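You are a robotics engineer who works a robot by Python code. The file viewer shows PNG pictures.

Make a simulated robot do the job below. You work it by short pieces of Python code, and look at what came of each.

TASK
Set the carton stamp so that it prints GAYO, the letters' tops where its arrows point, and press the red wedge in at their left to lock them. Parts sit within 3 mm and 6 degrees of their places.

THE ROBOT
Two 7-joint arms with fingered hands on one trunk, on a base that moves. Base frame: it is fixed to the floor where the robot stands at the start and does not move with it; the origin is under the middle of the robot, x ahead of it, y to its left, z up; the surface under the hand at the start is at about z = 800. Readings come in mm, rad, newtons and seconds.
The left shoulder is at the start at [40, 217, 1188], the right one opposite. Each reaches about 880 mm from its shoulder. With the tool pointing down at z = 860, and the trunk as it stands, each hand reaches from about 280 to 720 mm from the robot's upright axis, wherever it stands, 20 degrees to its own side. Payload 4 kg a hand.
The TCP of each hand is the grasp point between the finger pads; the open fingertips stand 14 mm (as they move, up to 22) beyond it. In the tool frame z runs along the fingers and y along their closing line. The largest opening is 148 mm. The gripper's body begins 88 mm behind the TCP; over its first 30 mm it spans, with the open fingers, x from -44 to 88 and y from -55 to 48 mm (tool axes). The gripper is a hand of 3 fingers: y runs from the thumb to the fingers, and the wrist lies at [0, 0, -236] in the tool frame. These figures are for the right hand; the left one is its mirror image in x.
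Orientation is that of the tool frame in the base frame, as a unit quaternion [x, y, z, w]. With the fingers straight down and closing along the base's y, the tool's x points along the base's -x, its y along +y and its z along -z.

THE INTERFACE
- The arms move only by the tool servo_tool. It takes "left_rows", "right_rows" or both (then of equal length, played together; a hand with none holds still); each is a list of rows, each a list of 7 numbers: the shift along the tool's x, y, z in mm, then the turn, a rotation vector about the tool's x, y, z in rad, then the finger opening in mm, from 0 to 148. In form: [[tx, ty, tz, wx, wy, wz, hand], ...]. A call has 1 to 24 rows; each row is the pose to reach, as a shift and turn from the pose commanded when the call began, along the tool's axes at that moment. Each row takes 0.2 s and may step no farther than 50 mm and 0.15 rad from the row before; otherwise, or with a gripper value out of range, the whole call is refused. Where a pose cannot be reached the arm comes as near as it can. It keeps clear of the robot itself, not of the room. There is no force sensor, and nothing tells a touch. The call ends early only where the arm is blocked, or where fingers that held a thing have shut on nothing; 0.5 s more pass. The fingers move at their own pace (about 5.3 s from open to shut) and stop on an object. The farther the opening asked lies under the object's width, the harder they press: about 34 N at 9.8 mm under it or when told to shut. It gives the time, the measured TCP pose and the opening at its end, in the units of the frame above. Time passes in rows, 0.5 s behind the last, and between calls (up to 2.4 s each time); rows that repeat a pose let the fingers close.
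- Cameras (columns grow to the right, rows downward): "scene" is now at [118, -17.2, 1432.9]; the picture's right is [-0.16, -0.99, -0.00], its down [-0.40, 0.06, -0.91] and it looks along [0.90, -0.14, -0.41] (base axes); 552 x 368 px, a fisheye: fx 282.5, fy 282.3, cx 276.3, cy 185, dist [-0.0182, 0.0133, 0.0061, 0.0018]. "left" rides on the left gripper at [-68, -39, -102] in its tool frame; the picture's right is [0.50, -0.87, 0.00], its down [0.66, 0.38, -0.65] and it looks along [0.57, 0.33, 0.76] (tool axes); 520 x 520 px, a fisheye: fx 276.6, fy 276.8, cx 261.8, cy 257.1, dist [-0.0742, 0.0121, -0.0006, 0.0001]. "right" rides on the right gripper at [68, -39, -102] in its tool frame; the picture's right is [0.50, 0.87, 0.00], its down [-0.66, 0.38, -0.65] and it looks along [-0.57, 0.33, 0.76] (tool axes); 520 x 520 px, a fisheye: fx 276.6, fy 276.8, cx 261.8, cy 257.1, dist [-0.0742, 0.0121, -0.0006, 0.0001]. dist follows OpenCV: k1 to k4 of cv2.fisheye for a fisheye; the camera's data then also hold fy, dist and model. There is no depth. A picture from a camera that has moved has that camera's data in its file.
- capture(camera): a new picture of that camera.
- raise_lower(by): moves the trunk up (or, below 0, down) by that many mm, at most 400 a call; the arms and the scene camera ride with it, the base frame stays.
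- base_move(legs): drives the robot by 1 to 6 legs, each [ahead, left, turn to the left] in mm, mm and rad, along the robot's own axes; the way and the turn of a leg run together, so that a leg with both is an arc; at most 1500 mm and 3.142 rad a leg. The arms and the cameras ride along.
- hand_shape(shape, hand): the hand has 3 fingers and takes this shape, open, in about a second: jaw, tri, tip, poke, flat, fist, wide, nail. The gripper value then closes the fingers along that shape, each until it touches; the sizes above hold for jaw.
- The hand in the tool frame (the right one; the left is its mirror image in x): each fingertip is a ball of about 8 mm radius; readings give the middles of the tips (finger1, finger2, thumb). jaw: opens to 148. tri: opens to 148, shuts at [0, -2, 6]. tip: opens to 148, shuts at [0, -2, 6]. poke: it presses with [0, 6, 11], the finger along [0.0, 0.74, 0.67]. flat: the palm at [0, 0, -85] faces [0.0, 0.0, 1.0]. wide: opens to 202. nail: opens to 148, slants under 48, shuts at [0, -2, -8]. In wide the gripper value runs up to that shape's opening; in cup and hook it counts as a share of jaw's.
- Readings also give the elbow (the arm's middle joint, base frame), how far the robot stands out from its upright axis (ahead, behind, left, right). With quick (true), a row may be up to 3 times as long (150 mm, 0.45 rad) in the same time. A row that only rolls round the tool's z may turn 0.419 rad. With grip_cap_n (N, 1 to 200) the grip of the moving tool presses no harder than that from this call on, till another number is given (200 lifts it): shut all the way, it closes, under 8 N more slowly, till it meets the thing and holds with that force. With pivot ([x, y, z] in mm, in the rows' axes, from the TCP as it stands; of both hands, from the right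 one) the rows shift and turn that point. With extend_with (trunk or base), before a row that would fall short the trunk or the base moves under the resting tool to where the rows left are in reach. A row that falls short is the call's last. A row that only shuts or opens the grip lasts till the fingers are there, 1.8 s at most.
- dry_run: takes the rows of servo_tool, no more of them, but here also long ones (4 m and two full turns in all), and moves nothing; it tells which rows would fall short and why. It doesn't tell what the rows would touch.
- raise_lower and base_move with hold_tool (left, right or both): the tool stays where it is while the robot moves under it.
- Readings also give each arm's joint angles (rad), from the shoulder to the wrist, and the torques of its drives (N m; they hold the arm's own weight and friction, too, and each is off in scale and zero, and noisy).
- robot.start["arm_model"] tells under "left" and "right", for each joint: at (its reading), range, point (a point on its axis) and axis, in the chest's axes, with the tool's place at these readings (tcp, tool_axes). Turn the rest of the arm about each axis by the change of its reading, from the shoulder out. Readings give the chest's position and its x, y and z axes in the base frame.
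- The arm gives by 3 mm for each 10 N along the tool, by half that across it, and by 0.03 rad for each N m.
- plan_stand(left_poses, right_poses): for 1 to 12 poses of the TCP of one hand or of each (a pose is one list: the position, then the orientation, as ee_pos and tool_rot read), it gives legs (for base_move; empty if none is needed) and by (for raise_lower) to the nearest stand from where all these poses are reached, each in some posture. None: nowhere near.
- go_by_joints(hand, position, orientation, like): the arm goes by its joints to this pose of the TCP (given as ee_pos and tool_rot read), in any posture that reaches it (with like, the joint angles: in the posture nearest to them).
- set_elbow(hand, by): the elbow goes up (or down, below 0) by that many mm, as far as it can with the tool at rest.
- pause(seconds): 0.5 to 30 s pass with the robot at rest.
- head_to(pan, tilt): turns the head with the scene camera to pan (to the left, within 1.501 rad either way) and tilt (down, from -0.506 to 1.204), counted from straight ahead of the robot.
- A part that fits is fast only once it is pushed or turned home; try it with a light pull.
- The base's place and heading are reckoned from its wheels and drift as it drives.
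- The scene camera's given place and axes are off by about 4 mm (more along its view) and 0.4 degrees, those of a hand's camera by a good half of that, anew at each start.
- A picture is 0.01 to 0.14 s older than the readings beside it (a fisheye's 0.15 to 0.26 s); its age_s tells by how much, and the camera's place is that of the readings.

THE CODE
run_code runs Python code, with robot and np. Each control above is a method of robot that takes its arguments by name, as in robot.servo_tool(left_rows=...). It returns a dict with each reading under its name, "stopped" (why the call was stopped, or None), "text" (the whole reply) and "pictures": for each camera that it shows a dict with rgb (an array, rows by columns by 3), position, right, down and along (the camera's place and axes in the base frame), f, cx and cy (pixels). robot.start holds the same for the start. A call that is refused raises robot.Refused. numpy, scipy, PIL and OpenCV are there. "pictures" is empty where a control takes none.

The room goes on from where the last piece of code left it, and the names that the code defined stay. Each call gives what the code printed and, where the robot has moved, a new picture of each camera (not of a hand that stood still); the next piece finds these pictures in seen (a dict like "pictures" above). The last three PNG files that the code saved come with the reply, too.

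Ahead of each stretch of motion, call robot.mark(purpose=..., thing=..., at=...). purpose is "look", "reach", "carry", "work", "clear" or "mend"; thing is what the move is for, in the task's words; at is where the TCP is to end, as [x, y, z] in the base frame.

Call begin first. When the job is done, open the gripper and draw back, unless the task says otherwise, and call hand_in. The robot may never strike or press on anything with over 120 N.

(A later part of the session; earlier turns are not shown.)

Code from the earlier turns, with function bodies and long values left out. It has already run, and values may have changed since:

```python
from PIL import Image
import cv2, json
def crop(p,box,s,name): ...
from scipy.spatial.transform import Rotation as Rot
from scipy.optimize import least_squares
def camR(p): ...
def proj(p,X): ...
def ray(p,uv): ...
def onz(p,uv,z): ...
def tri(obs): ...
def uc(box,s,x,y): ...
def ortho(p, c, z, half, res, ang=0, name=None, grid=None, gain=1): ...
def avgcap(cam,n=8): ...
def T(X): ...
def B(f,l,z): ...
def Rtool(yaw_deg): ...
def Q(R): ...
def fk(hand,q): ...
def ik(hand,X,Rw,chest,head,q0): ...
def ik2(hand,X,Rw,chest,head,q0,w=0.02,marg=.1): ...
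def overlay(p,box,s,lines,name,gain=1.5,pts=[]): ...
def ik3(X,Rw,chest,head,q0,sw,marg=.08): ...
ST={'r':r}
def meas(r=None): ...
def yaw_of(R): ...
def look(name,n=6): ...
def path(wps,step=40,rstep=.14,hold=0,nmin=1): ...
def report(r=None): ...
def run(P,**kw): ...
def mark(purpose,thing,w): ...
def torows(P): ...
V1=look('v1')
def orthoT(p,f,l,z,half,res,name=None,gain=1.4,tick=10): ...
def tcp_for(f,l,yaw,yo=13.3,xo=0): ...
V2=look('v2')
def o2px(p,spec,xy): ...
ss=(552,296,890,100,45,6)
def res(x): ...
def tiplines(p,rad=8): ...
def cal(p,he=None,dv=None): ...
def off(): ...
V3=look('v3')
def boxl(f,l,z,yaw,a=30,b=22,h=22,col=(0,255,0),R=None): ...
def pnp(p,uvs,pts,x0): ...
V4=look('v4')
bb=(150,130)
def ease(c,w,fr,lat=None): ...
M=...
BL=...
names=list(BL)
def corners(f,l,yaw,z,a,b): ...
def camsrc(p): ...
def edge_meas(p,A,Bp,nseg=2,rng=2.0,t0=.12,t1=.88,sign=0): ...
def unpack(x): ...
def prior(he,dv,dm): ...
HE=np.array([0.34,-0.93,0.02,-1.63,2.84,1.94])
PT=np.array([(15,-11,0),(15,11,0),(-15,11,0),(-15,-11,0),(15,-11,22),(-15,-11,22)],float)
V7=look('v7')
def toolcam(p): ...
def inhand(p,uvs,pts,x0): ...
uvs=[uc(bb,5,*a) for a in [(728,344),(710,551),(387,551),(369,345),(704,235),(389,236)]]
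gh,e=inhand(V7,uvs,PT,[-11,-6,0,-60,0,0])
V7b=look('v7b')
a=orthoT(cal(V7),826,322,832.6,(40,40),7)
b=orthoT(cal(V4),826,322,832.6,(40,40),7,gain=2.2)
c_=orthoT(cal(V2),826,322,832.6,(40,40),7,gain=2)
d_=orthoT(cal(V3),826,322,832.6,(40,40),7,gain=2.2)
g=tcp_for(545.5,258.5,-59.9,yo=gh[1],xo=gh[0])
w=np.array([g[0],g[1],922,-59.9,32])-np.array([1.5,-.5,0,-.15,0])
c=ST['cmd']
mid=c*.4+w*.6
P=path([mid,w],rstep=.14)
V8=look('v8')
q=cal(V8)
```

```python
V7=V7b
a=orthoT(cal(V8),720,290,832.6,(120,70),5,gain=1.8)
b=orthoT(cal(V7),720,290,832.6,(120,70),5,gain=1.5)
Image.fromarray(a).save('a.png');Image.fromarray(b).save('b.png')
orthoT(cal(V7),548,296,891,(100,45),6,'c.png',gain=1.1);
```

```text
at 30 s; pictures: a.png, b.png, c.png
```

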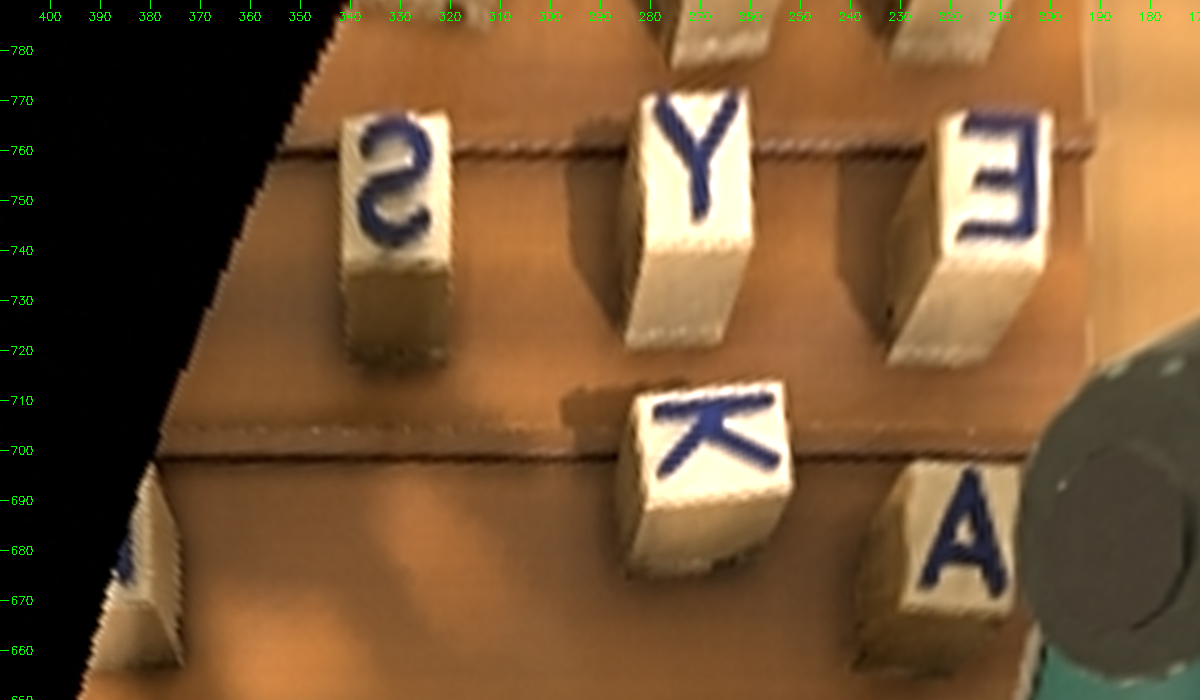

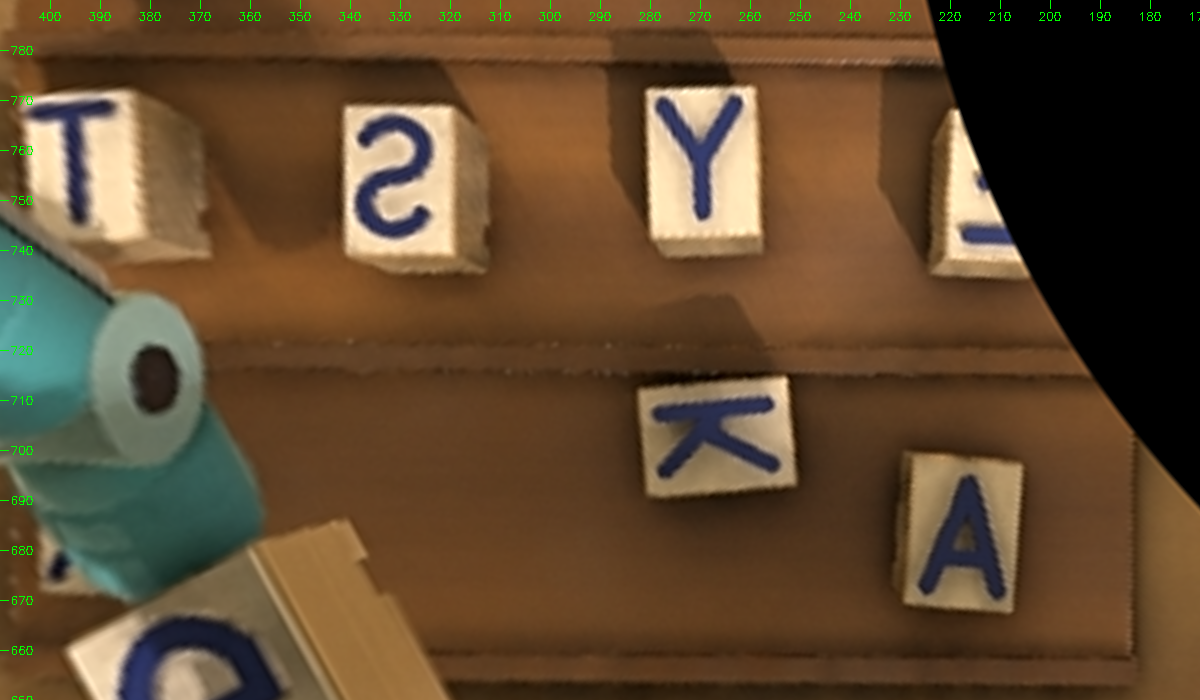

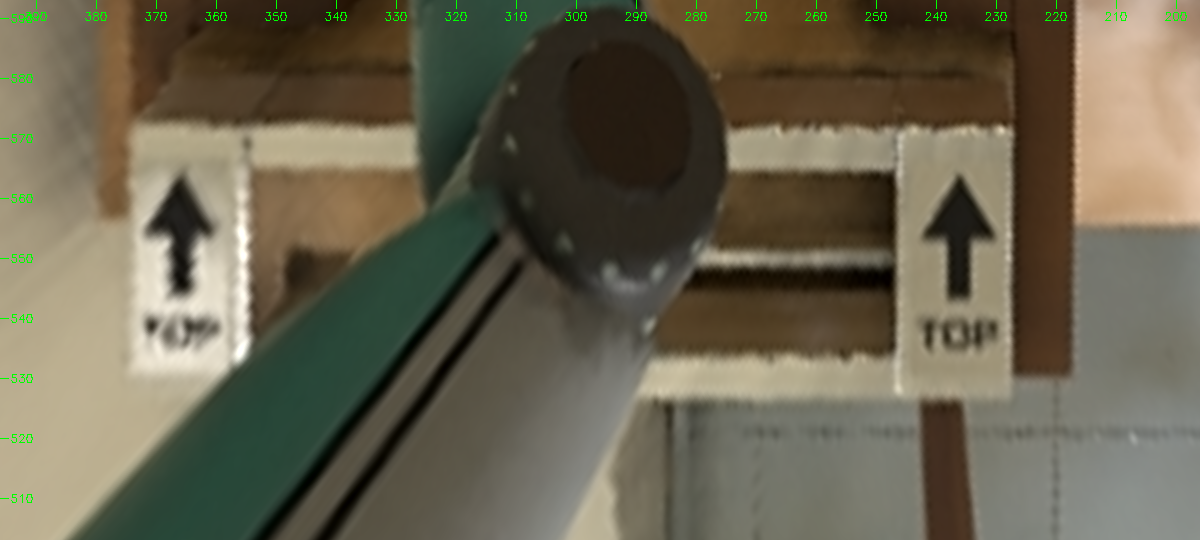

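```python
s7=(720,290,832.6,120,70,5);s8=(548,296,891,100,45,6)
M[5]=(V7,cal(V7),s7,{'T':[(21,98),(133,90),(140,240),None],'S':[(344,105),(453,105),(455,255),(345,255)],'Y':[(645,88),(756,87),(761,237),(649,239)],'K':[(788,376),(797,484),(647,497),(638,388)],'A':[(914,454),(1024,463),(1012,613),(903,604)]})
M[6]=(V8,cal(V8),s7,{'S':[(340,115),(449,113),(451,262),(341,263)],'Y':[(640,95),(747,91),(752,242),(643,245)],'E':[(943,108),(1053,113),(1046,264),(937,259)],'K':[(783,381),(793,491),(643,504),(634,394)],'A':[(909,459),None,None,(899,606)]})
PO=[(vi,n,k,o2px(m[1],m[2],c)) for vi,m in M.items() for n,cs in m[3].items() for k,c in enumerate(cs) if c]
SO=[]
for vi,pc,sp,dd in [(0,V1,ss,dict(oFL=(134,172),oFR=(1030,177),oNR=(1028,455),iFL=(252,217),iFR=(908,222),iNR=(906,408),aL=(186,217),aR=(974,221),rib=(387,350))),
 (1,V2,ss,dict(oFL=(111,155),oFR=(991,162),oNR=(985,428),oNL=(109,420),iFL=(229,202),iNL=(225,387),iNR=(876,393),iFR=(874,207),aL=(162,211),aR=(944,213))),
 (5,cal(V7),s8,dict(oFL=(132,123),oFR=(1013,128),oNR=(1011,398),iFL=(250,168),iFR=(894,172),iNR=(894,355),aL=(181,172),aR=(960,174),fNR=(893,291),ribR=(893,259))),
 (6,cal(V8),s8,dict(iFL=(249,181),iNL=(248,366),mFL=(248,137),mNL=(247,411),rib=(374,315)))]:
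    SO+=[(vi,k,o2px(pc,sp,v)) for k,v in dd.items()]
def stamp_pts(sp):
    f,l,yaw,z,wi,wo,li,lo,ua,va,ur,vr,dr,df=sp;R=Rtool(yaw);P=lambda u,v,d=0:B(f,l,z)+R@np.array([u,-v,d])
    return dict(oFL=P(wo,lo),oFR=P(wo,-lo),oNR=P(-wo,-lo),oNL=P(-wo,lo),iFL=P(wi,li),iFR=P(wi,-li),iNR=P(-wi,-li),iNL=P(-wi,li),mFL=P(wo,li),mNL=P(-wo,li),aL=P(ua,va),aR=P(ua,-va),rib=P(ur,vr,dr),ribR=P(ur,-li,dr),fNR=P(-wi,-li,df))
VS=[M[i][0] for i in range(7)];nb=len(names)*3
def unp(x): return x[:6],x[6:48].reshape(7,6),x[48:51],dict(zip(names,x[51:51+nb].reshape(-1,3))),x[51+nb:]
def r3(x):
    he,dv,dm,bl,sp=unp(x);cs=[cal(VS[i],he,dv[i]) for i in range(7)];CC={n:corners(*bl[n],*dm) for n in names};SP=stamp_pts(sp)
    return np.r_[np.concatenate([(proj(cs[vi],CC[n][k])-u)/.5 for vi,n,k,u in PO]),np.concatenate([(proj(cs[vi],SP[k])-u)/.5 for vi,k,u in SO]),he[:3]/2,he[3:]/5,(dv[:,:3]/.7).ravel(),(dv[:,3:]/2.5).ravel()]
s=least_squares(r3,np.r_[HE,np.zeros(42),832,30,22,np.array([BL[n] for n in names]).ravel(),547,300,0,890,15.5,23.5,54,74,15,65,-7,34,8,10],loss='soft_l1',f_scale=2)
he,dv,dm,bl,sp=unp(s.x);sd=np.sqrt(np.diag(np.linalg.inv(s.jac.T@s.jac)))
print('rms',.5*np.sqrt(np.mean(s.fun[:2*len(PO)]**2)),.5*np.sqrt(np.mean(s.fun[2*len(PO):2*len(PO)+2*len(SO)]**2)));print('he',he);print(dv);print(dm);print({k:v.round(1).tolist() for k,v in bl.items()});print('stamp f,l,yaw,z,wi,wo,li,lo,ua,va,ur,vr,dr,df\n',sp,'\n',sd[-14:])
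```

```text
rms 0.40874945126691353 0.2218656513239949
he [ 0.02 -0.56  0.06 -0.36  4.63  0.4 ]
[[ 0.64 -0.24 -0.81 -0.08 -1.7  -0.88]
 [ 0.36  0.62  0.61  0.46 -0.33  9.72]
 [-0.2  -0.55  0.56  3.38 -0.43  0.28]
 [ 0.18 -0.61 -0.35 -0.12  0.3   2.36]
 [ 0.23  0.16 -1.13 -0.78  0.11 -0.57]
 [-0.9   0.17  0.36 -0.47  2.64 -1.32]
 [-0.41  0.43  0.53 -0.33  1.   -8.54]]
[832.77  29.76  21.86]
{'R': [685.0, 390.4, 0.9], 'K': [701.4, 265.8, -85.1], 'A': [682.1, 216.6, -4.3], 'T': [755.2, 392.4, 3.4], 'G1': [689.1, 334.9, 33.8], 'E': [752.3, 208.8, -2.5], 'S': [752.8, 329.5, 0.7], 'Y': [756.7, 268.9, 1.3], 'G2': [674.8, 307.0, 29.5]}
stamp f,l,yaw,z,wi,wo,li,lo,ua,va,ur,vr,dr,df
 [547.02 300.55  -0.37 890.65  15.48  22.93  54.22  74.09  15.26  65.31  -7.21  33.64   6.88   9.2 ] 
 [0.55 0.54 0.26 2.1  0.15 0.17 0.27 0.35 0.29 0.34 0.25 0.34 0.61 0.59]
at 30 s; pictures: none, as the robot has not moved
```

```python
HE=he.copy();SP0=sp.copy();BLK={k:v.copy() for k,v in bl.items()}
def poseR(x): return Rot.from_rotvec(B(x[4],x[5],0)*np.pi/180).as_matrix()@Rtool(x[3])
def fit_edges(p,x0,edges,prior_sd,rngs=(3,1.5,1.2),gmin=4,xp=None):
    # edges: (A,B,t0,t1,nseg) in the object's axes (x head, y right, z down); x = F,l,z,yaw,roll about F,pitch about left
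    x=np.array(x0,float);xp=np.array(x0 if xp is None else xp,float)
    for rg in rngs:
        R=poseR(x);c=B(*x[:3]);E=[]
        for A,Bp,t0,t1,ns in edges:
            A=np.array(A,float);Bp=np.array(Bp,float)
            E+=[(A+(Bp-A)*e[0],e[1],e[2]) for e in edge_meas(p,c+R@A,c+R@Bp,ns,rg,t0,t1) if e[3]>gmin]
        X,U,N=[np.array([e[i] for e in E]) for i in range(3)]
        rs=lambda y:np.r_[((proj(p,B(*y[:3])+X@poseR(y).T)-U)*N).sum(1)/.25,(y-xp)/prior_sd]
        s=least_squares(rs,x,loss='soft_l1',f_scale=1.5);x=s.x
    return x,len(E),.25*np.sqrt(np.mean(s.fun[:len(E)]**2))
def elines(x,edges,col=(0,255,0)):
    R=poseR(x);c=B(*x[:3]);return [(c+R@np.array(e[0],float),c+R@np.array(e[1],float),col) for e in edges]
wi,wo,li,lo=15.6,23.1,54.5,74.5
a_,b_,h_=15,11,22
bedges=[((a_,-b_,0),(a_,b_,0),.1,.9,3),((a_,b_,0),(-a_,b_,0),.05,.25,1),((a_,b_,0),(-a_,b_,0),.78,.95,1),((-a_,b_,0),(-a_,-b_,0),.1,.9,3),((-a_,-b_,0),(a_,-b_,0),.1,.9,3),((-a_,-b_,h_),(a_,-b_,h_),.42,.93,3),((a_,-b_,0),(a_,-b_,h_),.15,.85,2),((-a_,-b_,0),(-a_,-b_,h_),.15,.85,2)]
sedges=[((wo,-li,0),(wo,li,0),.02,.8,8),((-wo,-li,0),(-wo,li,0),.02,.8,8),((wi,-li,0),(wi,li,0),.02,.8,6),((-wi,-li,0),(-wi,li,0),.02,.8,6),((wi,-li,0),(-wi,-li,0),.1,.9,3)]
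q=cal(V8)
uvs=[uc((170,0),4,*a) for a in [(498,793),(490,958),(227,961),(216,797),(484,709),(230,712)]]
xb,e=pnp(q,uvs,PT,[546,258,923,0,0,0]);print('corners',xb,e)
xb,n,e=fit_edges(q,xb,bedges,[2,2,2,2,2,2],(1.5,1.2));print('block',xb,n,e,'bottom',T(B(*xb[:3])+poseR(xb)[:,2]*22))
xs,n,e=fit_edges(q,[547.4,300.5,890.3,-.1,0,0],sedges,[2,2,2,1,.2,.2]);print('stamp',xs,n,e)
overlay(q,(190,0,340,260),5,elines(xb,bedges)+elines(xs,sedges,(255,0,0)),'a.png');
def rel(xb,xs,h=22):
    Rs=poseR(xs);top=Rs.T@(B(*xb[:3])-B(*xs[:3]));bot=top+Rs.T@poseR(xb)[:,2]*h
    print('in stamp axes (head,right,down): top',top,'bottom',bot,'yaw %.2f roll %.2f pitch %.2f'%tuple(xb[3:]-xs[3:]));return bot
rel(xb,xs);
```

```text
corners [545.27 258.5  922.84   0.59   0.01   0.54] 1.0349459361887057
block [545.18 258.82 923.49   0.23   0.1    1.17] 17 0.3160571878129785 bottom [544.73 258.86 901.49]
stamp [547.19 300.65 890.     0.15  -0.09   0.11] 29 0.27837929855718774
in stamp axes (head,right,down): top [ -2.18  41.88 -33.42] bottom [ -2.59  41.8  -11.42] yaw 0.08 roll 0.19 pitch 1.06
at 30 s; pictures: a.png
```

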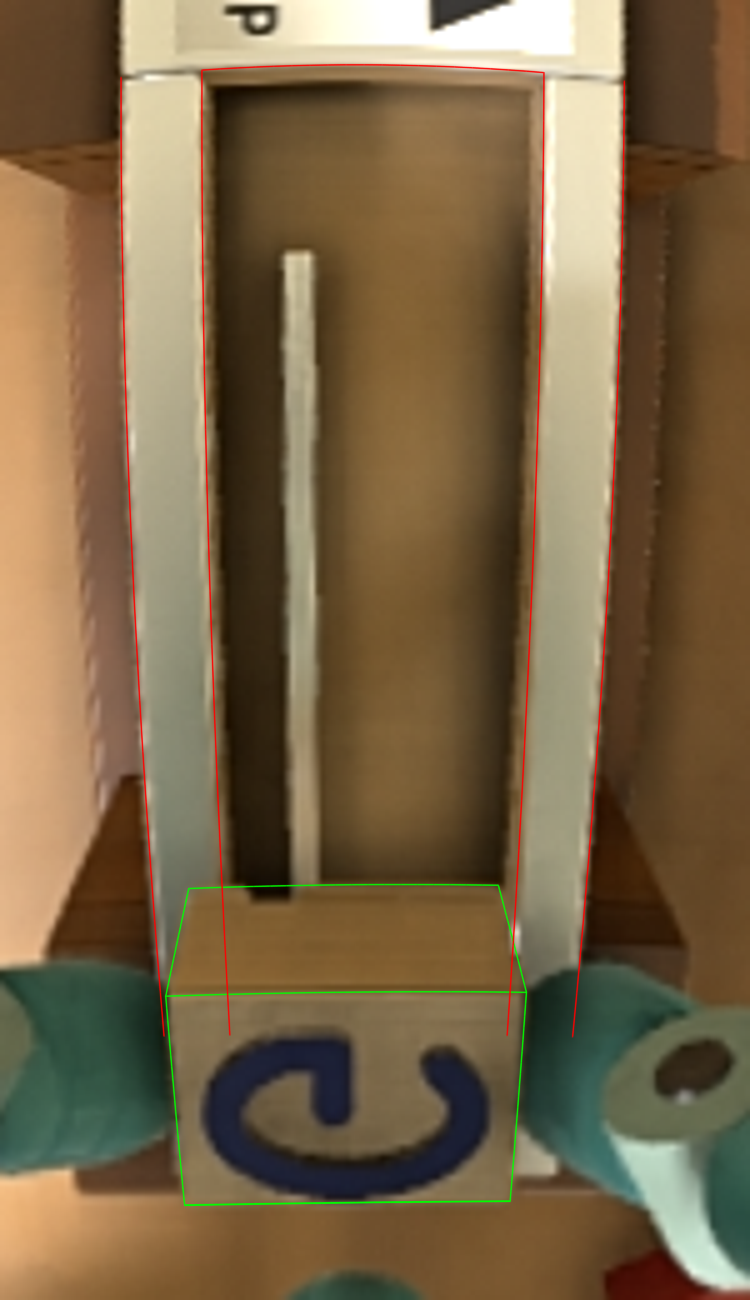

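```python
def step(d,fr,lat=None,purpose='carry',thing='letter G',**kw):
    c=ST['cmd'].copy();w=c+np.array(d,float);P=ease(c,w,fr,lat);mark(purpose,thing,w);return run(P,**kw)
d=[2.55,0.2,-8.6,0,0];step(d,[.4,.75,1],.75)
V9=look('v9');q=cal(V9)
xb,n,e=fit_edges(q,xb+np.r_[d[:4],0,0],bedges,[2,2,2,2,2,2],(3,1.5,1.2));print('block',xb,n,e)
xs,n,e=fit_edges(q,xs,sedges,[2,2,2,1,.2,.2]);print('stamp',xs,n,e)
overlay(q,(190,0,340,260),5,elines(xb,bedges)+elines(xs,sedges,(255,0,0)),'a.png');rel(xb,xs);
```

```text
t 31.6 stopped None | cmd [546.86 246.97 913.4  -59.75  32.  ] | meas [548.94 246.53 914.8 ] yaw -59.78 tilt [-0.19  0.26]
 gap 31.4 tips [[-21.0, 12.8, 6.5], [17.5, 10.2, 3.4], [0.3, -22.7, 5.7]]
 q [ 2.07  2.11 -1.94  2.23 -2.52  2.21  0.25] tau [-1.75 -8.15  6.21  1.16 -0.08 -0.17  0.13] elbow [ 296.19  351.44 1100.  ] chest [ 200.8  -193.51 1187.4 ]
block [548.31 258.67 916.92   0.72   0.18   1.19] 17 0.353552938020129
stamp [547.8  301.39 891.86  -0.27  -0.14   0.18] 31 0.24978295069649548
in stamp axes (head,right,down): top [  0.63  42.78 -24.96] bottom [ 0.24 42.66 -2.97] yaw 0.98 roll 0.32 pitch 1.02
at 32 s; pictures: scene, left, a.png
```

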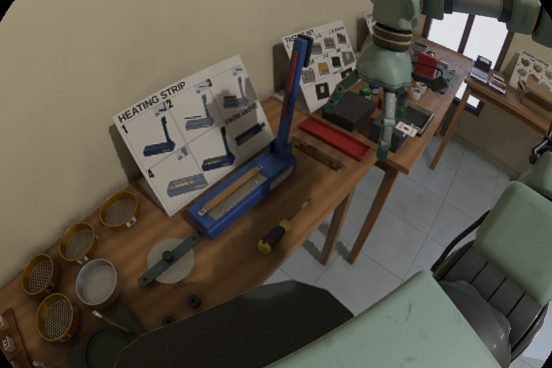

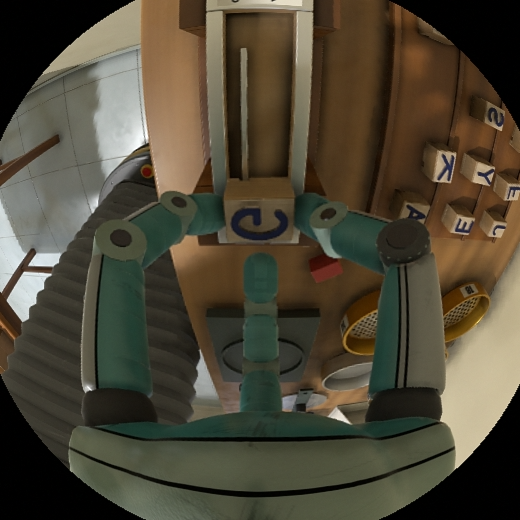

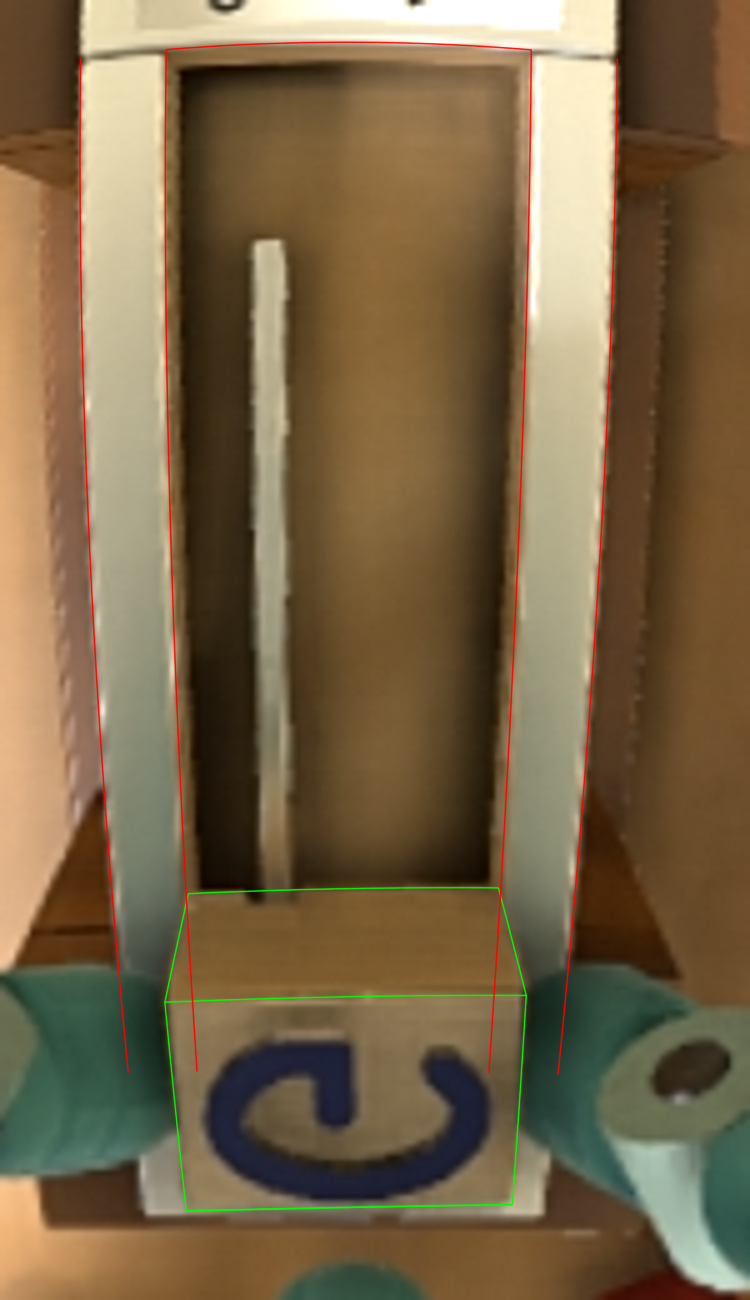

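```python
d=[-0.3,0.7,-7.8,-0.7,0];step(d,[.2,.4,.6,.8,1],.2)
V10=look('v10');q=cal(V10)
xb,n,e=fit_edges(q,xb+np.r_[T(V10['ee']-V9['ee']),-.7,0,0],bedges,[2,2,2,2,2,2],(3,1.5,1.2));print('block',xb,n,e)
xs,n,e=fit_edges(q,xs,sedges,[2,2,2,1,.2,.2]);print('stamp',xs,n,e)
overlay(q,(190,0,340,260),5,elines(xb,bedges)+elines(xs,sedges,(255,0,0)),'a.png');rel(xb,xs);
crop(V10,(190,140,340,270),7,'b.png')
```

```text
t 33.3 stopped None | cmd [546.56 247.67 905.6  -60.45  32.  ] | meas [547.06 245.62 906.7 ] yaw -60.26 tilt [ 0.32 -0.17]
 gap 31.9 tips [[-21.0, 12.8, 6.5], [16.4, 10.6, 3.9], [0.3, -22.7, 5.7]]
 q [ 2.07  2.13 -1.97  2.23 -2.52  2.18  0.24] tau [-2.32 -7.59  6.16  1.43 -0.02 -0.07  0.15] elbow [ 284.94  348.34 1096.3 ] chest [ 200.88 -193.44 1187.4 ]
block [546.62 257.2  907.69   1.07   0.73   0.04] 18 0.35418166789582695
stamp [547.32 301.96 891.2   -0.25  -0.16   0.25] 31 0.2934929501637197
in stamp axes (head,right,down): top [ -0.58  44.81 -16.37] bottom [-0.5  44.46  5.63] yaw 1.32 roll 0.89 pitch -0.22
at 33 s; pictures: scene, left, a.png, b.png
```

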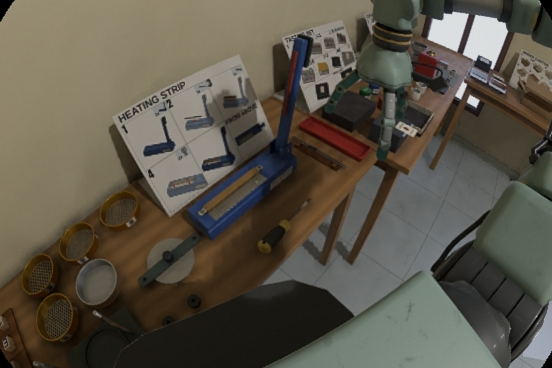

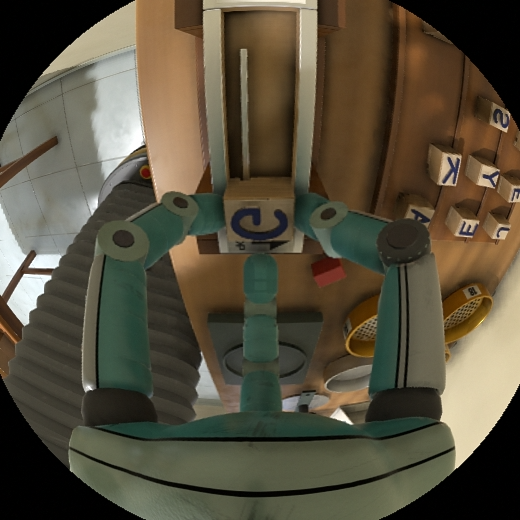

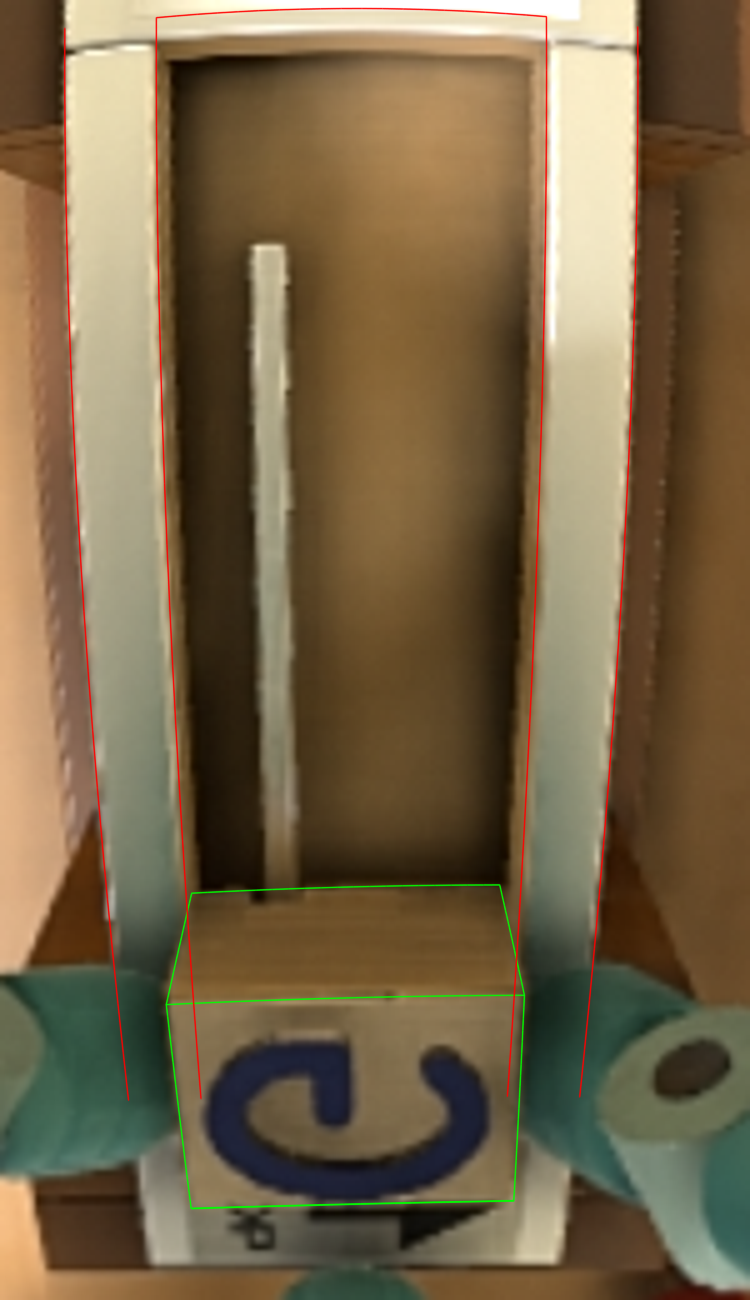

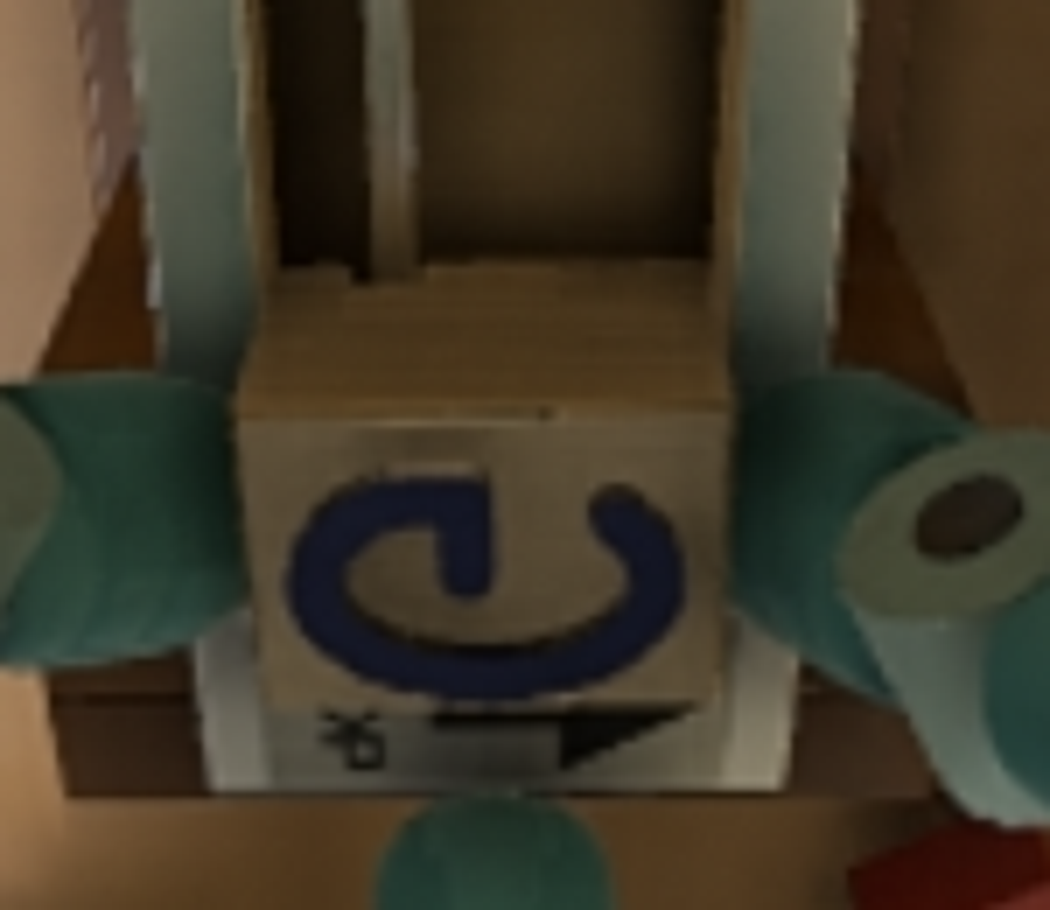

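```python
c=ST['cmd'].copy()
P=np.array([c+[0.2,-1,0,0,0],c+[0.2,-1,0,0,24],c+[0.2,-1,4,0,28],c+[0.2,-1,11,0,32],c+[0.2,-1,20,0,32],c+[0.2,-1,30,0,32]])
mark('clear','letter G',P[-1]);run(P)
V11=look('v11');q=cal(V11)
xs,n,e=fit_edges(q,[547.3,300.6,890.7,-.2,0,0],sedges,[2,2,2,1,.2,.2]);print('stamp',xs,n,e)
overlay(q,(190,0,340,260),5,elines(xs,sedges,(255,0,0))+boxl(xs[0]-.15,xs[1]-43.5,xs[2]+13,xs[3]),'a.png');
orthoT(q,548,296,xs[2],(100,45),6,'b.png');
```

```text
t 35.9 stopped None | cmd [546.76 246.67 935.6  -60.45  64.  ] | meas [547.67 246.73 935.8 ] yaw -60.26 tilt [ 0.32 -0.17]
 gap 63.1 tips [[-34.1, 20.2, 5.5], [34.8, 20.5, 5.5], [0.2, -39.5, 6.1]]
 q [ 2.02  2.1  -1.84  2.24 -2.48  2.25  0.23] tau [-2.7  -7.78  6.46  1.24  0.03 -0.07  0.19] elbow [ 293.87  350.27 1112.2 ] chest [ 200.8  -193.51 1187.4 ]
stamp [547.12 301.33 893.15  -0.25  -0.11   0.05] 29 0.18917227118974028
at 36 s; pictures: scene, left, a.png, b.png
```

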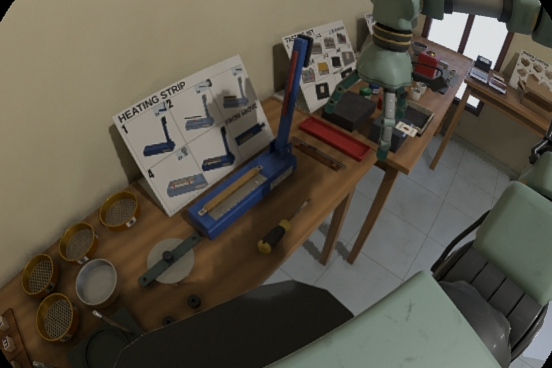

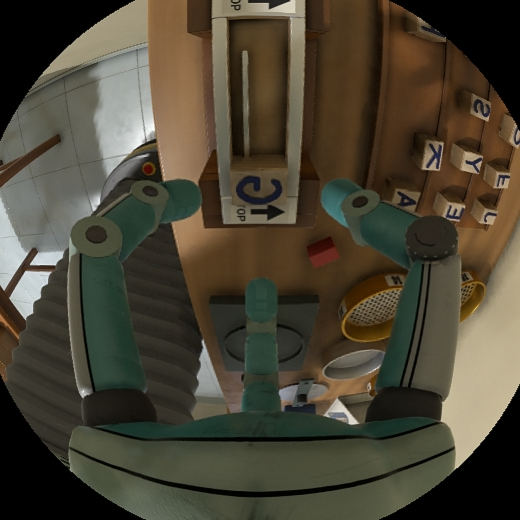

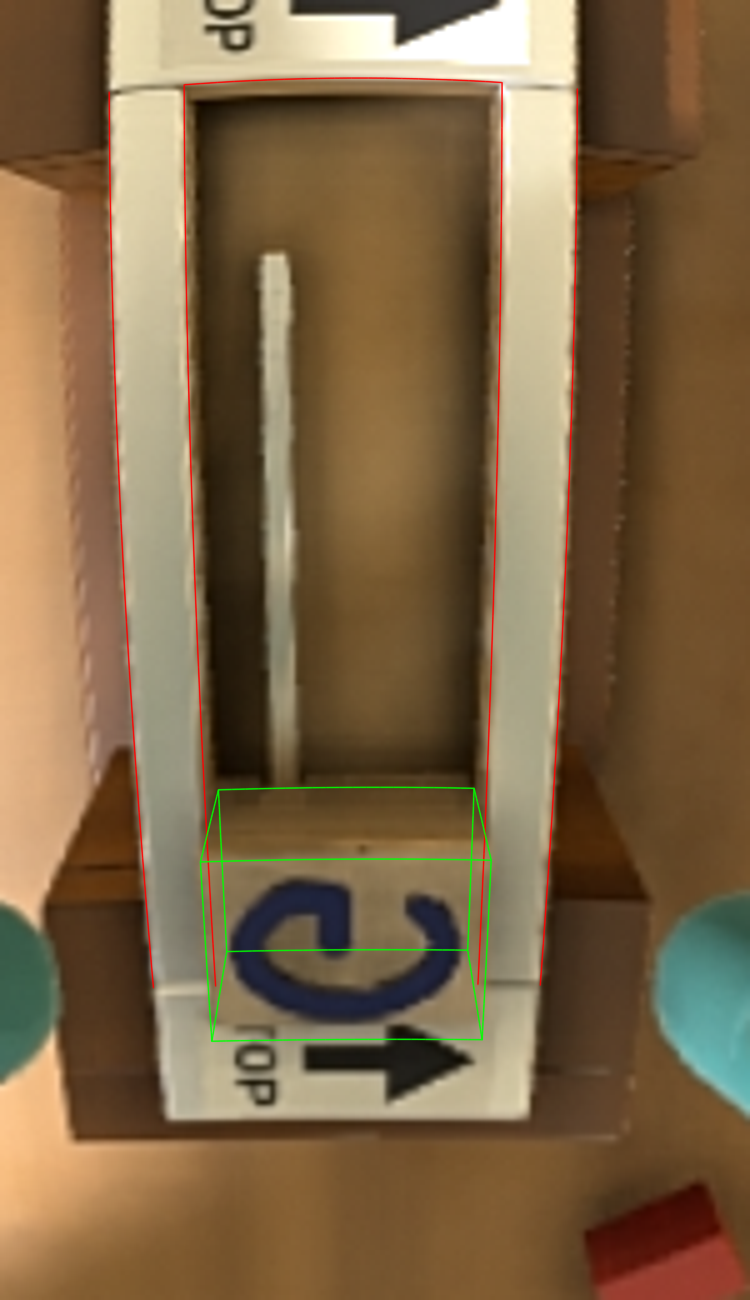

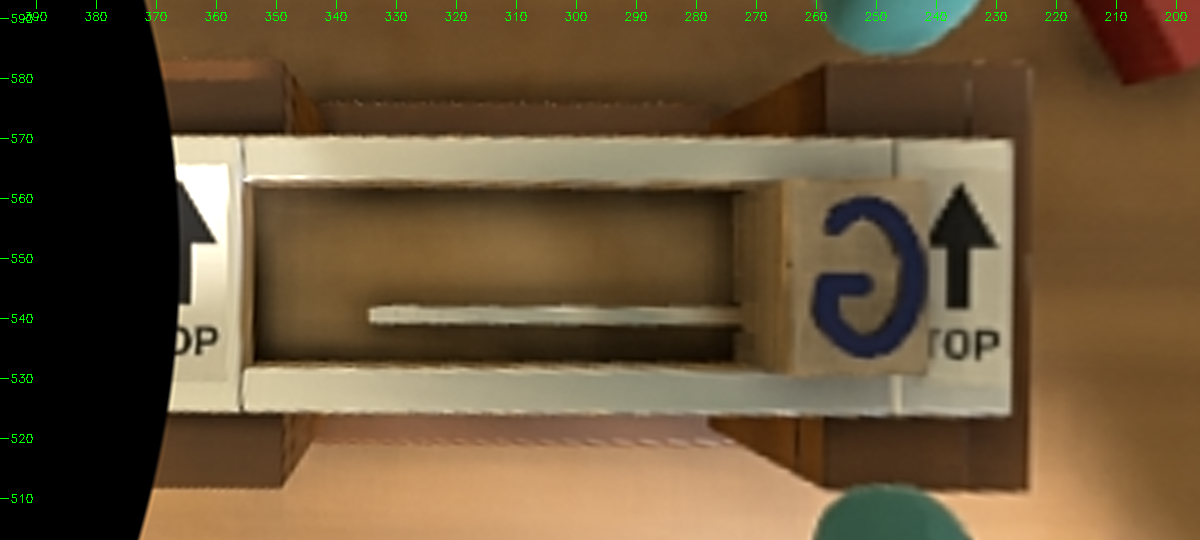

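```python
g=tcp_for(682.1,216.6,9)
w=np.array([g[0],g[1],860,9,62])-np.array([1.3,-.3,.3,0,0])
P=path([(620,240,932,-25,63),(672,232,895,-2,62),w],step=25)
print(len(P),robot.dry_run(left_rows=torows(P))['text'])
mark('reach','letter A',P[-1]);run(P)
V12=look('v12');q=cal(V12)
def topedges(sides=(0,1,2,3)):
    C=[(15,-11,0),(15,11,0),(-15,11,0),(-15,-11,0)];return [(C[k],C[(k+1)%4],.1,.9,2) for k in sides]
def tipmarks(im,p,spec,rad=8.5):
    f,l,z,hx,hy,res=spec
    for t in p['tips']:
        c=T(p['ee']+p['Rt']@t);cv2.circle(im,(int((l+hx-c[1])*res),int((f+hy-c[0])*res)),int(rad*res),(255,0,0),1,cv2.LINE_AA)
    return im
im=orthoT(q,690,240,832.7,(70,60),7,gain=1.8);Image.fromarray(tipmarks(im,q,(690,240,832.7,70,60,7))).save('a.png')
```

```text
9 every row is in reach
left fingertips at the last pose, as now bent (base frame): [[618.0, -287.0, 854.0], [676.0, -325.0, 854.0], [679.0, -255.0, 854.0]]
t 38.2 stopped None | cmd [678.72 230.04 859.7    9.    62.  ] | meas [679.69 229.69 861.2 ] yaw 8.94 tilt [ 0.2  -0.16]
 gap 62.1 tips [[-34.1, 20.2, 5.5], [34.2, 19.9, 5.8], [-1.0, -39.3, 6.2]]
 q [ 2.06  1.69 -2.3   1.84 -2.17  1.61  1.78] tau [ 3.19 -8.05  6.98  0.9   0.01 -0.16  0.2 ] elbow [ 429.07  341.02 1160.2 ] chest [ 201.88 -193.2  1187.5 ]
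at 38 s; pictures: scene, left, a.png
```

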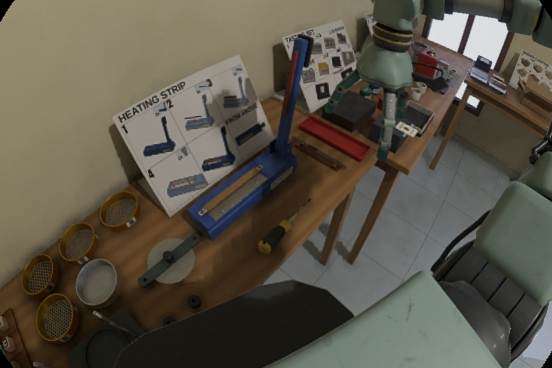

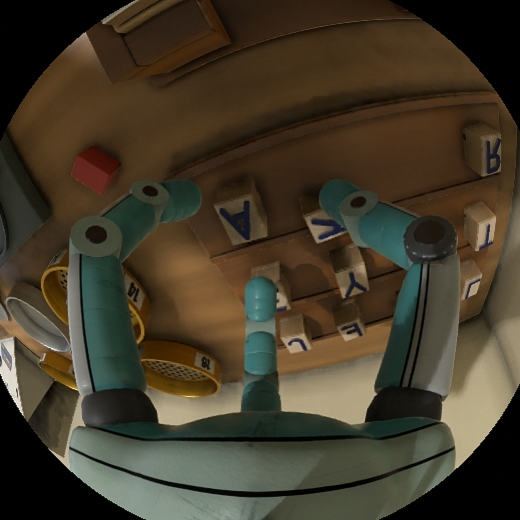

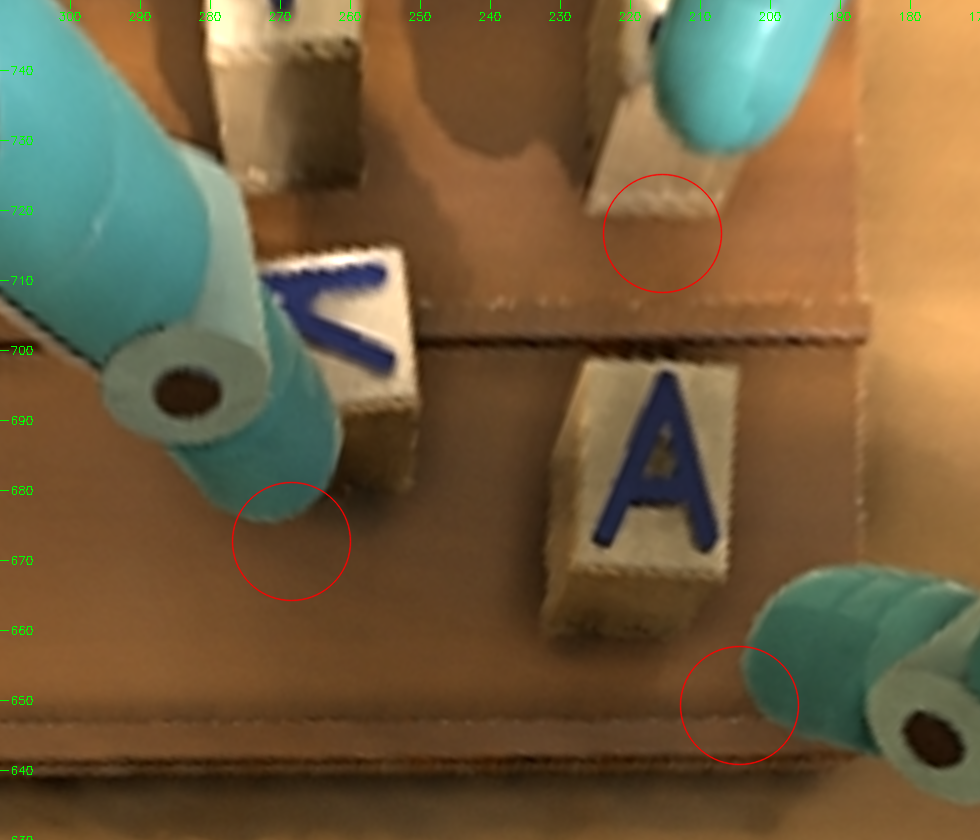

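```python
g=tcp_for(682.9,216.9,8);c=ST['cmd'].copy()
w=np.array([g[0],g[1],833.0,8,62])-off()
P=ease(c,w,[.17,.36,.53,.68,.81,.92,1],.36)
mark('reach','letter A',P[-1]);run(P)
V13=look('v13');q=cal(V13)
im=orthoT(q,690,240,832.7,(70,60),7,gain=1.8);Image.fromarray(tipmarks(im,q,(690,240,832.7,70,60,7))).save('a.png')
print(fit_edges(q,[682.9,216.9,832.7,-4.3,0,0],topedges(),[2,2,2,1,.3,.3]))
```

```text
t 40.2 stopped None | cmd [680.08 230.42 831.5    8.06  62.  ] | meas [680.35 230.16 831.4 ] yaw 7.96 tilt [-0.01 -0.26]
 gap 62.1 tips [[-34.1, 20.2, 5.5], [34.2, 19.9, 5.8], [-1.0, -39.3, 6.2]]
 q [ 1.91  1.64 -2.28  1.8  -2.09  1.44  1.84] tau [ 3.71 -6.63  6.56  0.07  0.04 -0.16  0.2 ] elbow [ 442.45  337.79 1170.7 ] chest [ 201.88 -193.2  1188.  ]
(array([685.02, 214.78, 829.01,  -4.33,   0.05,  -0.08]), 7, np.float64(0.16044489745223925))
at 40 s; pictures: scene, left, a.png
```

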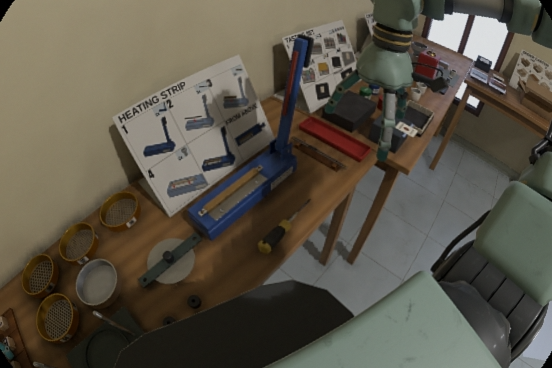

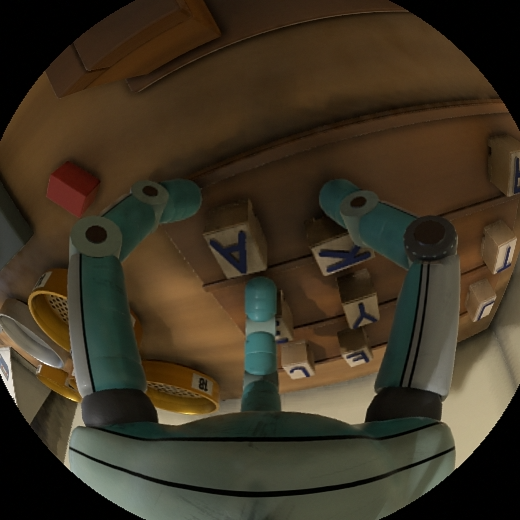

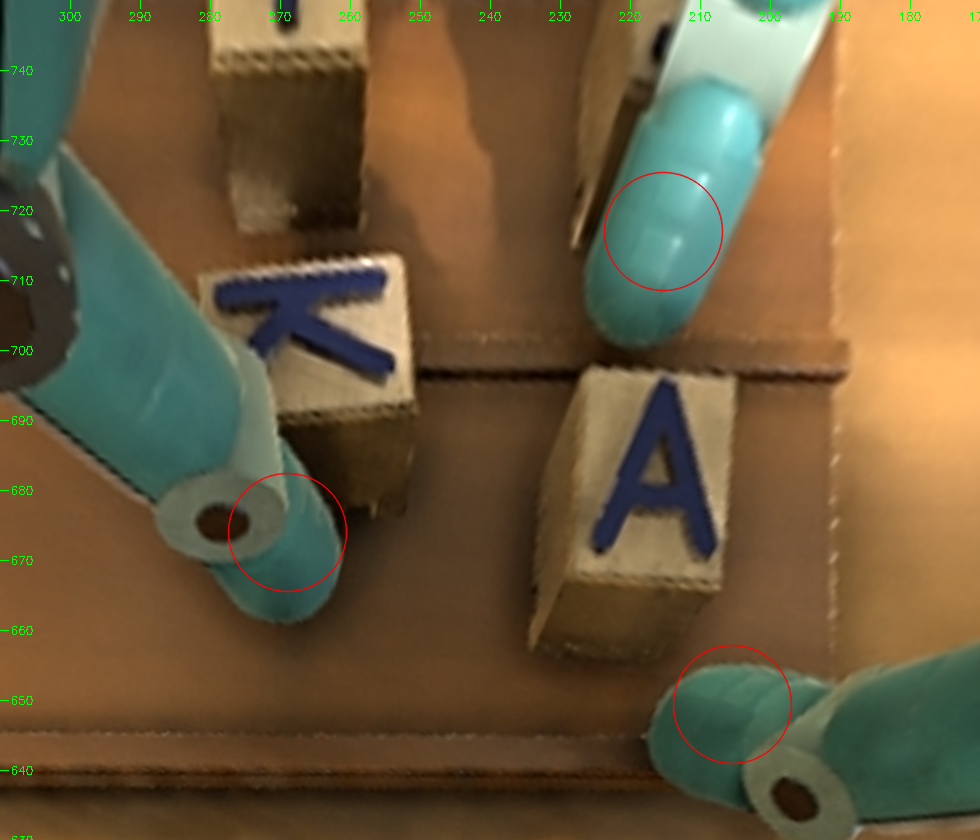

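```python
o=off();c=ST['cmd'].copy()
P=np.array([np.r_[tcp_for(682.6,216.9,y),832.6,y,op]-o for y,op in [(7,56.5),(5.5,51),(4,45.5),(2.5,41),(2.5,32)]])
mark('reach','letter A',P[-1]);run(P)
V14=look('v14');q=cal(V14)
im=orthoT(q,690,240,832.7,(70,60),7,gain=1.8);Image.fromarray(tipmarks(im,q,(690,240,832.7,70,60,7))).save('a.png')
```

```text
t 42.7 stopped None | cmd [681.75 230.45 832.7    2.61  32.  ] | meas [683.41 232.14 832.1 ] yaw 2.78 tilt [ 0.15 -0.06]
 gap 35.7 tips [[-21.1, 6.8, 3.7], [21.1, 6.4, 3.8], [-0.2, -16.4, 2.2]]
 q [ 1.9   1.64 -2.27  1.8  -2.09  1.44  1.75] tau [ 4.37 -6.26  6.64  0.56 -0.06 -0.08  0.15] elbow [ 440.01  338.68 1171.7 ] chest [ 201.95 -193.14 1188.  ]
at 43 s; pictures: scene, left, a.png
```

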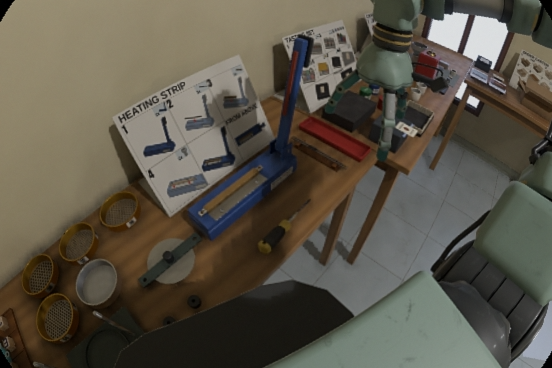

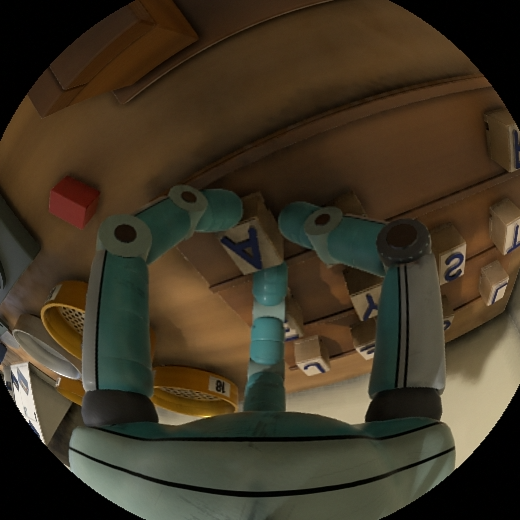

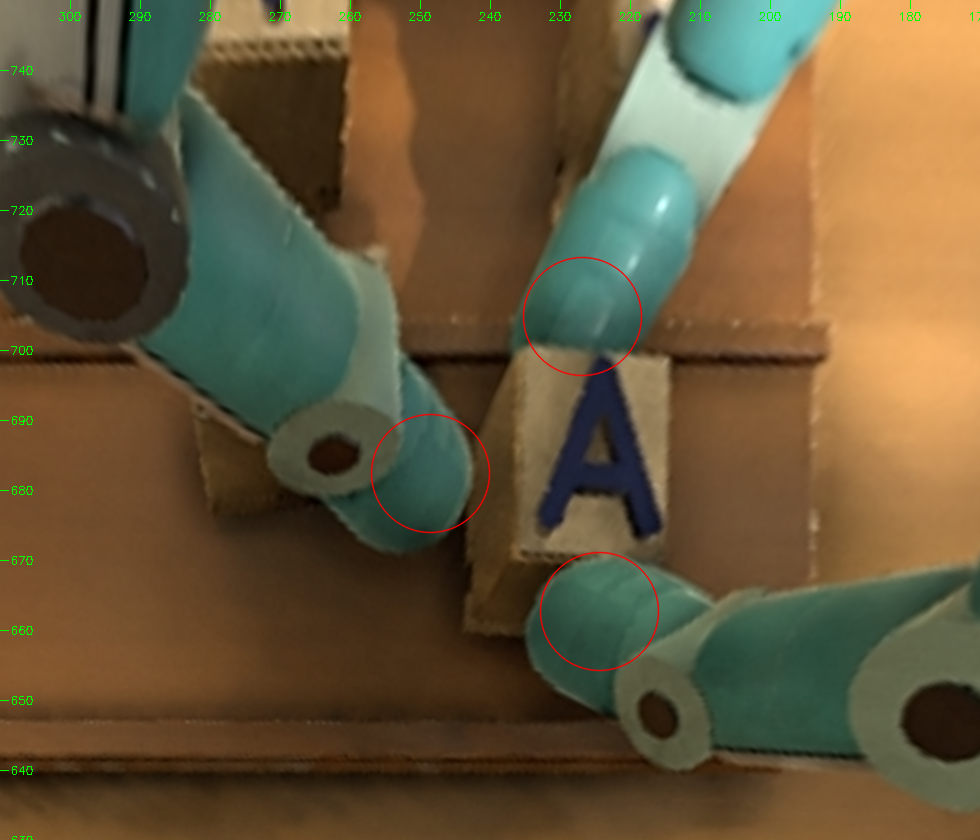

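```python
def chain(pre,wps,**kw):
    sv=ST['cmd'];ST['cmd']=np.array(pre[-1],float);P2=path(wps,**kw);ST['cmd']=sv;return np.vstack([pre,P2])
c=ST['cmd'].copy()
P=chain([c+[0,0,z,0,0] for z in (3,9,18,32)],[(672,240,915,2,32),(615,280,940,0,32),(553,297,934,0,32)],step=24)
P=np.vstack([P,[(547,297.3,929,-.2,32),(546.3,297.3,924,-.2,32)]])
mark('carry','letter A',P[-1]);run(P)
V15=look('v15');q=cal(V15)
crop(V15,(130,90,430,310),4,'a.png')
orthoT(q,548,296,891,(100,45),6,'b.png');
```

```text
time_s: 45.9
left_ee_pos: [607.7, -153.8, 933.8]
left_tool_rot: [0.933, -0.361, 0.002, 0.001]
left_finger_gap: 33.1
left_shape: jaw
left_fingertips: [[-22.5, 13.2, 6.3], [21.4, 12.7, 6.2], [-0.3, -23.9, 5.7]]
left_joint angles: [1.805, 2.107, -1.73, 2.08, -2.339, 2.042, 1.218]
left_joint torques: [-3.38, -4.16, 7.22, 1.11, -0.06, -0.02, 0.08]
left_elbow: [446.3, 76.4, 1147.7]
right_ee_pos: [-150.8, -768.9, 1115.2]
right_tool_rot: [0.52, 0.854, 0.002, 0.0]
right_finger_gap: 147.7
right_shape: jaw
right_fingertips: [[71.3, 41.6, 5.3], [-71.6, 41.0, 5.3], [-0.1, -82.1, 5.8]]
right_joint angles: [-0.223, 2.196, 0.328, 2.049, -1.477, 1.609, 1.681]
right_joint torques: [7.79, 10.97, 5.24, -2.99, -0.06, -0.09, -0.07]
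right_elbow: [-382.5, -613.9, 1396.9]
left joints allow a turn about the tool's z of: [4.538, -2.094]
trunk travel left (down, up): [-359.0, 147.0]
robot x, y, heading: [15.0, -276.7, -1.095]
stands out: [443.0, 276.0, 648.0, 588.0]
chest position: [17.4, -278.1, 1187.7]
chest axes: [[0.4604, -0.8877, -0.0014], [0.8877, 0.4604, -0.0005], [0.0011, -0.001, 1.0]]
head pan, tilt: [-0.499, 0.85]
stopped in row 14 (left hand): the held thing left the tool; the commanded pose is now the measured one
t 45.9 stopped stopped in row 14 (left hand): the held thing left the tool; the commanded pose is now the measured one | cmd [552.47 296.2  933.8    0.09  32.  ] | meas [552.47 296.2  933.8 ] yaw 0.09 tilt [ 0.26 -0.02]
 gap 33.1 tips [[-22.5, 13.2, 6.3], [21.4, 12.7, 6.2], [-0.3, -23.9, 5.7]]
 q [ 1.8   2.11 -1.73  2.08 -2.34  2.04  1.22] tau [-3.38 -4.16  7.22  1.11 -0.06 -0.02  0.08] elbow [ 278.06  357.36 1147.7 ] chest [ 200.37 -193.63 1187.7 ]
at 46 s; pictures: scene, left, a.png, b.png
```

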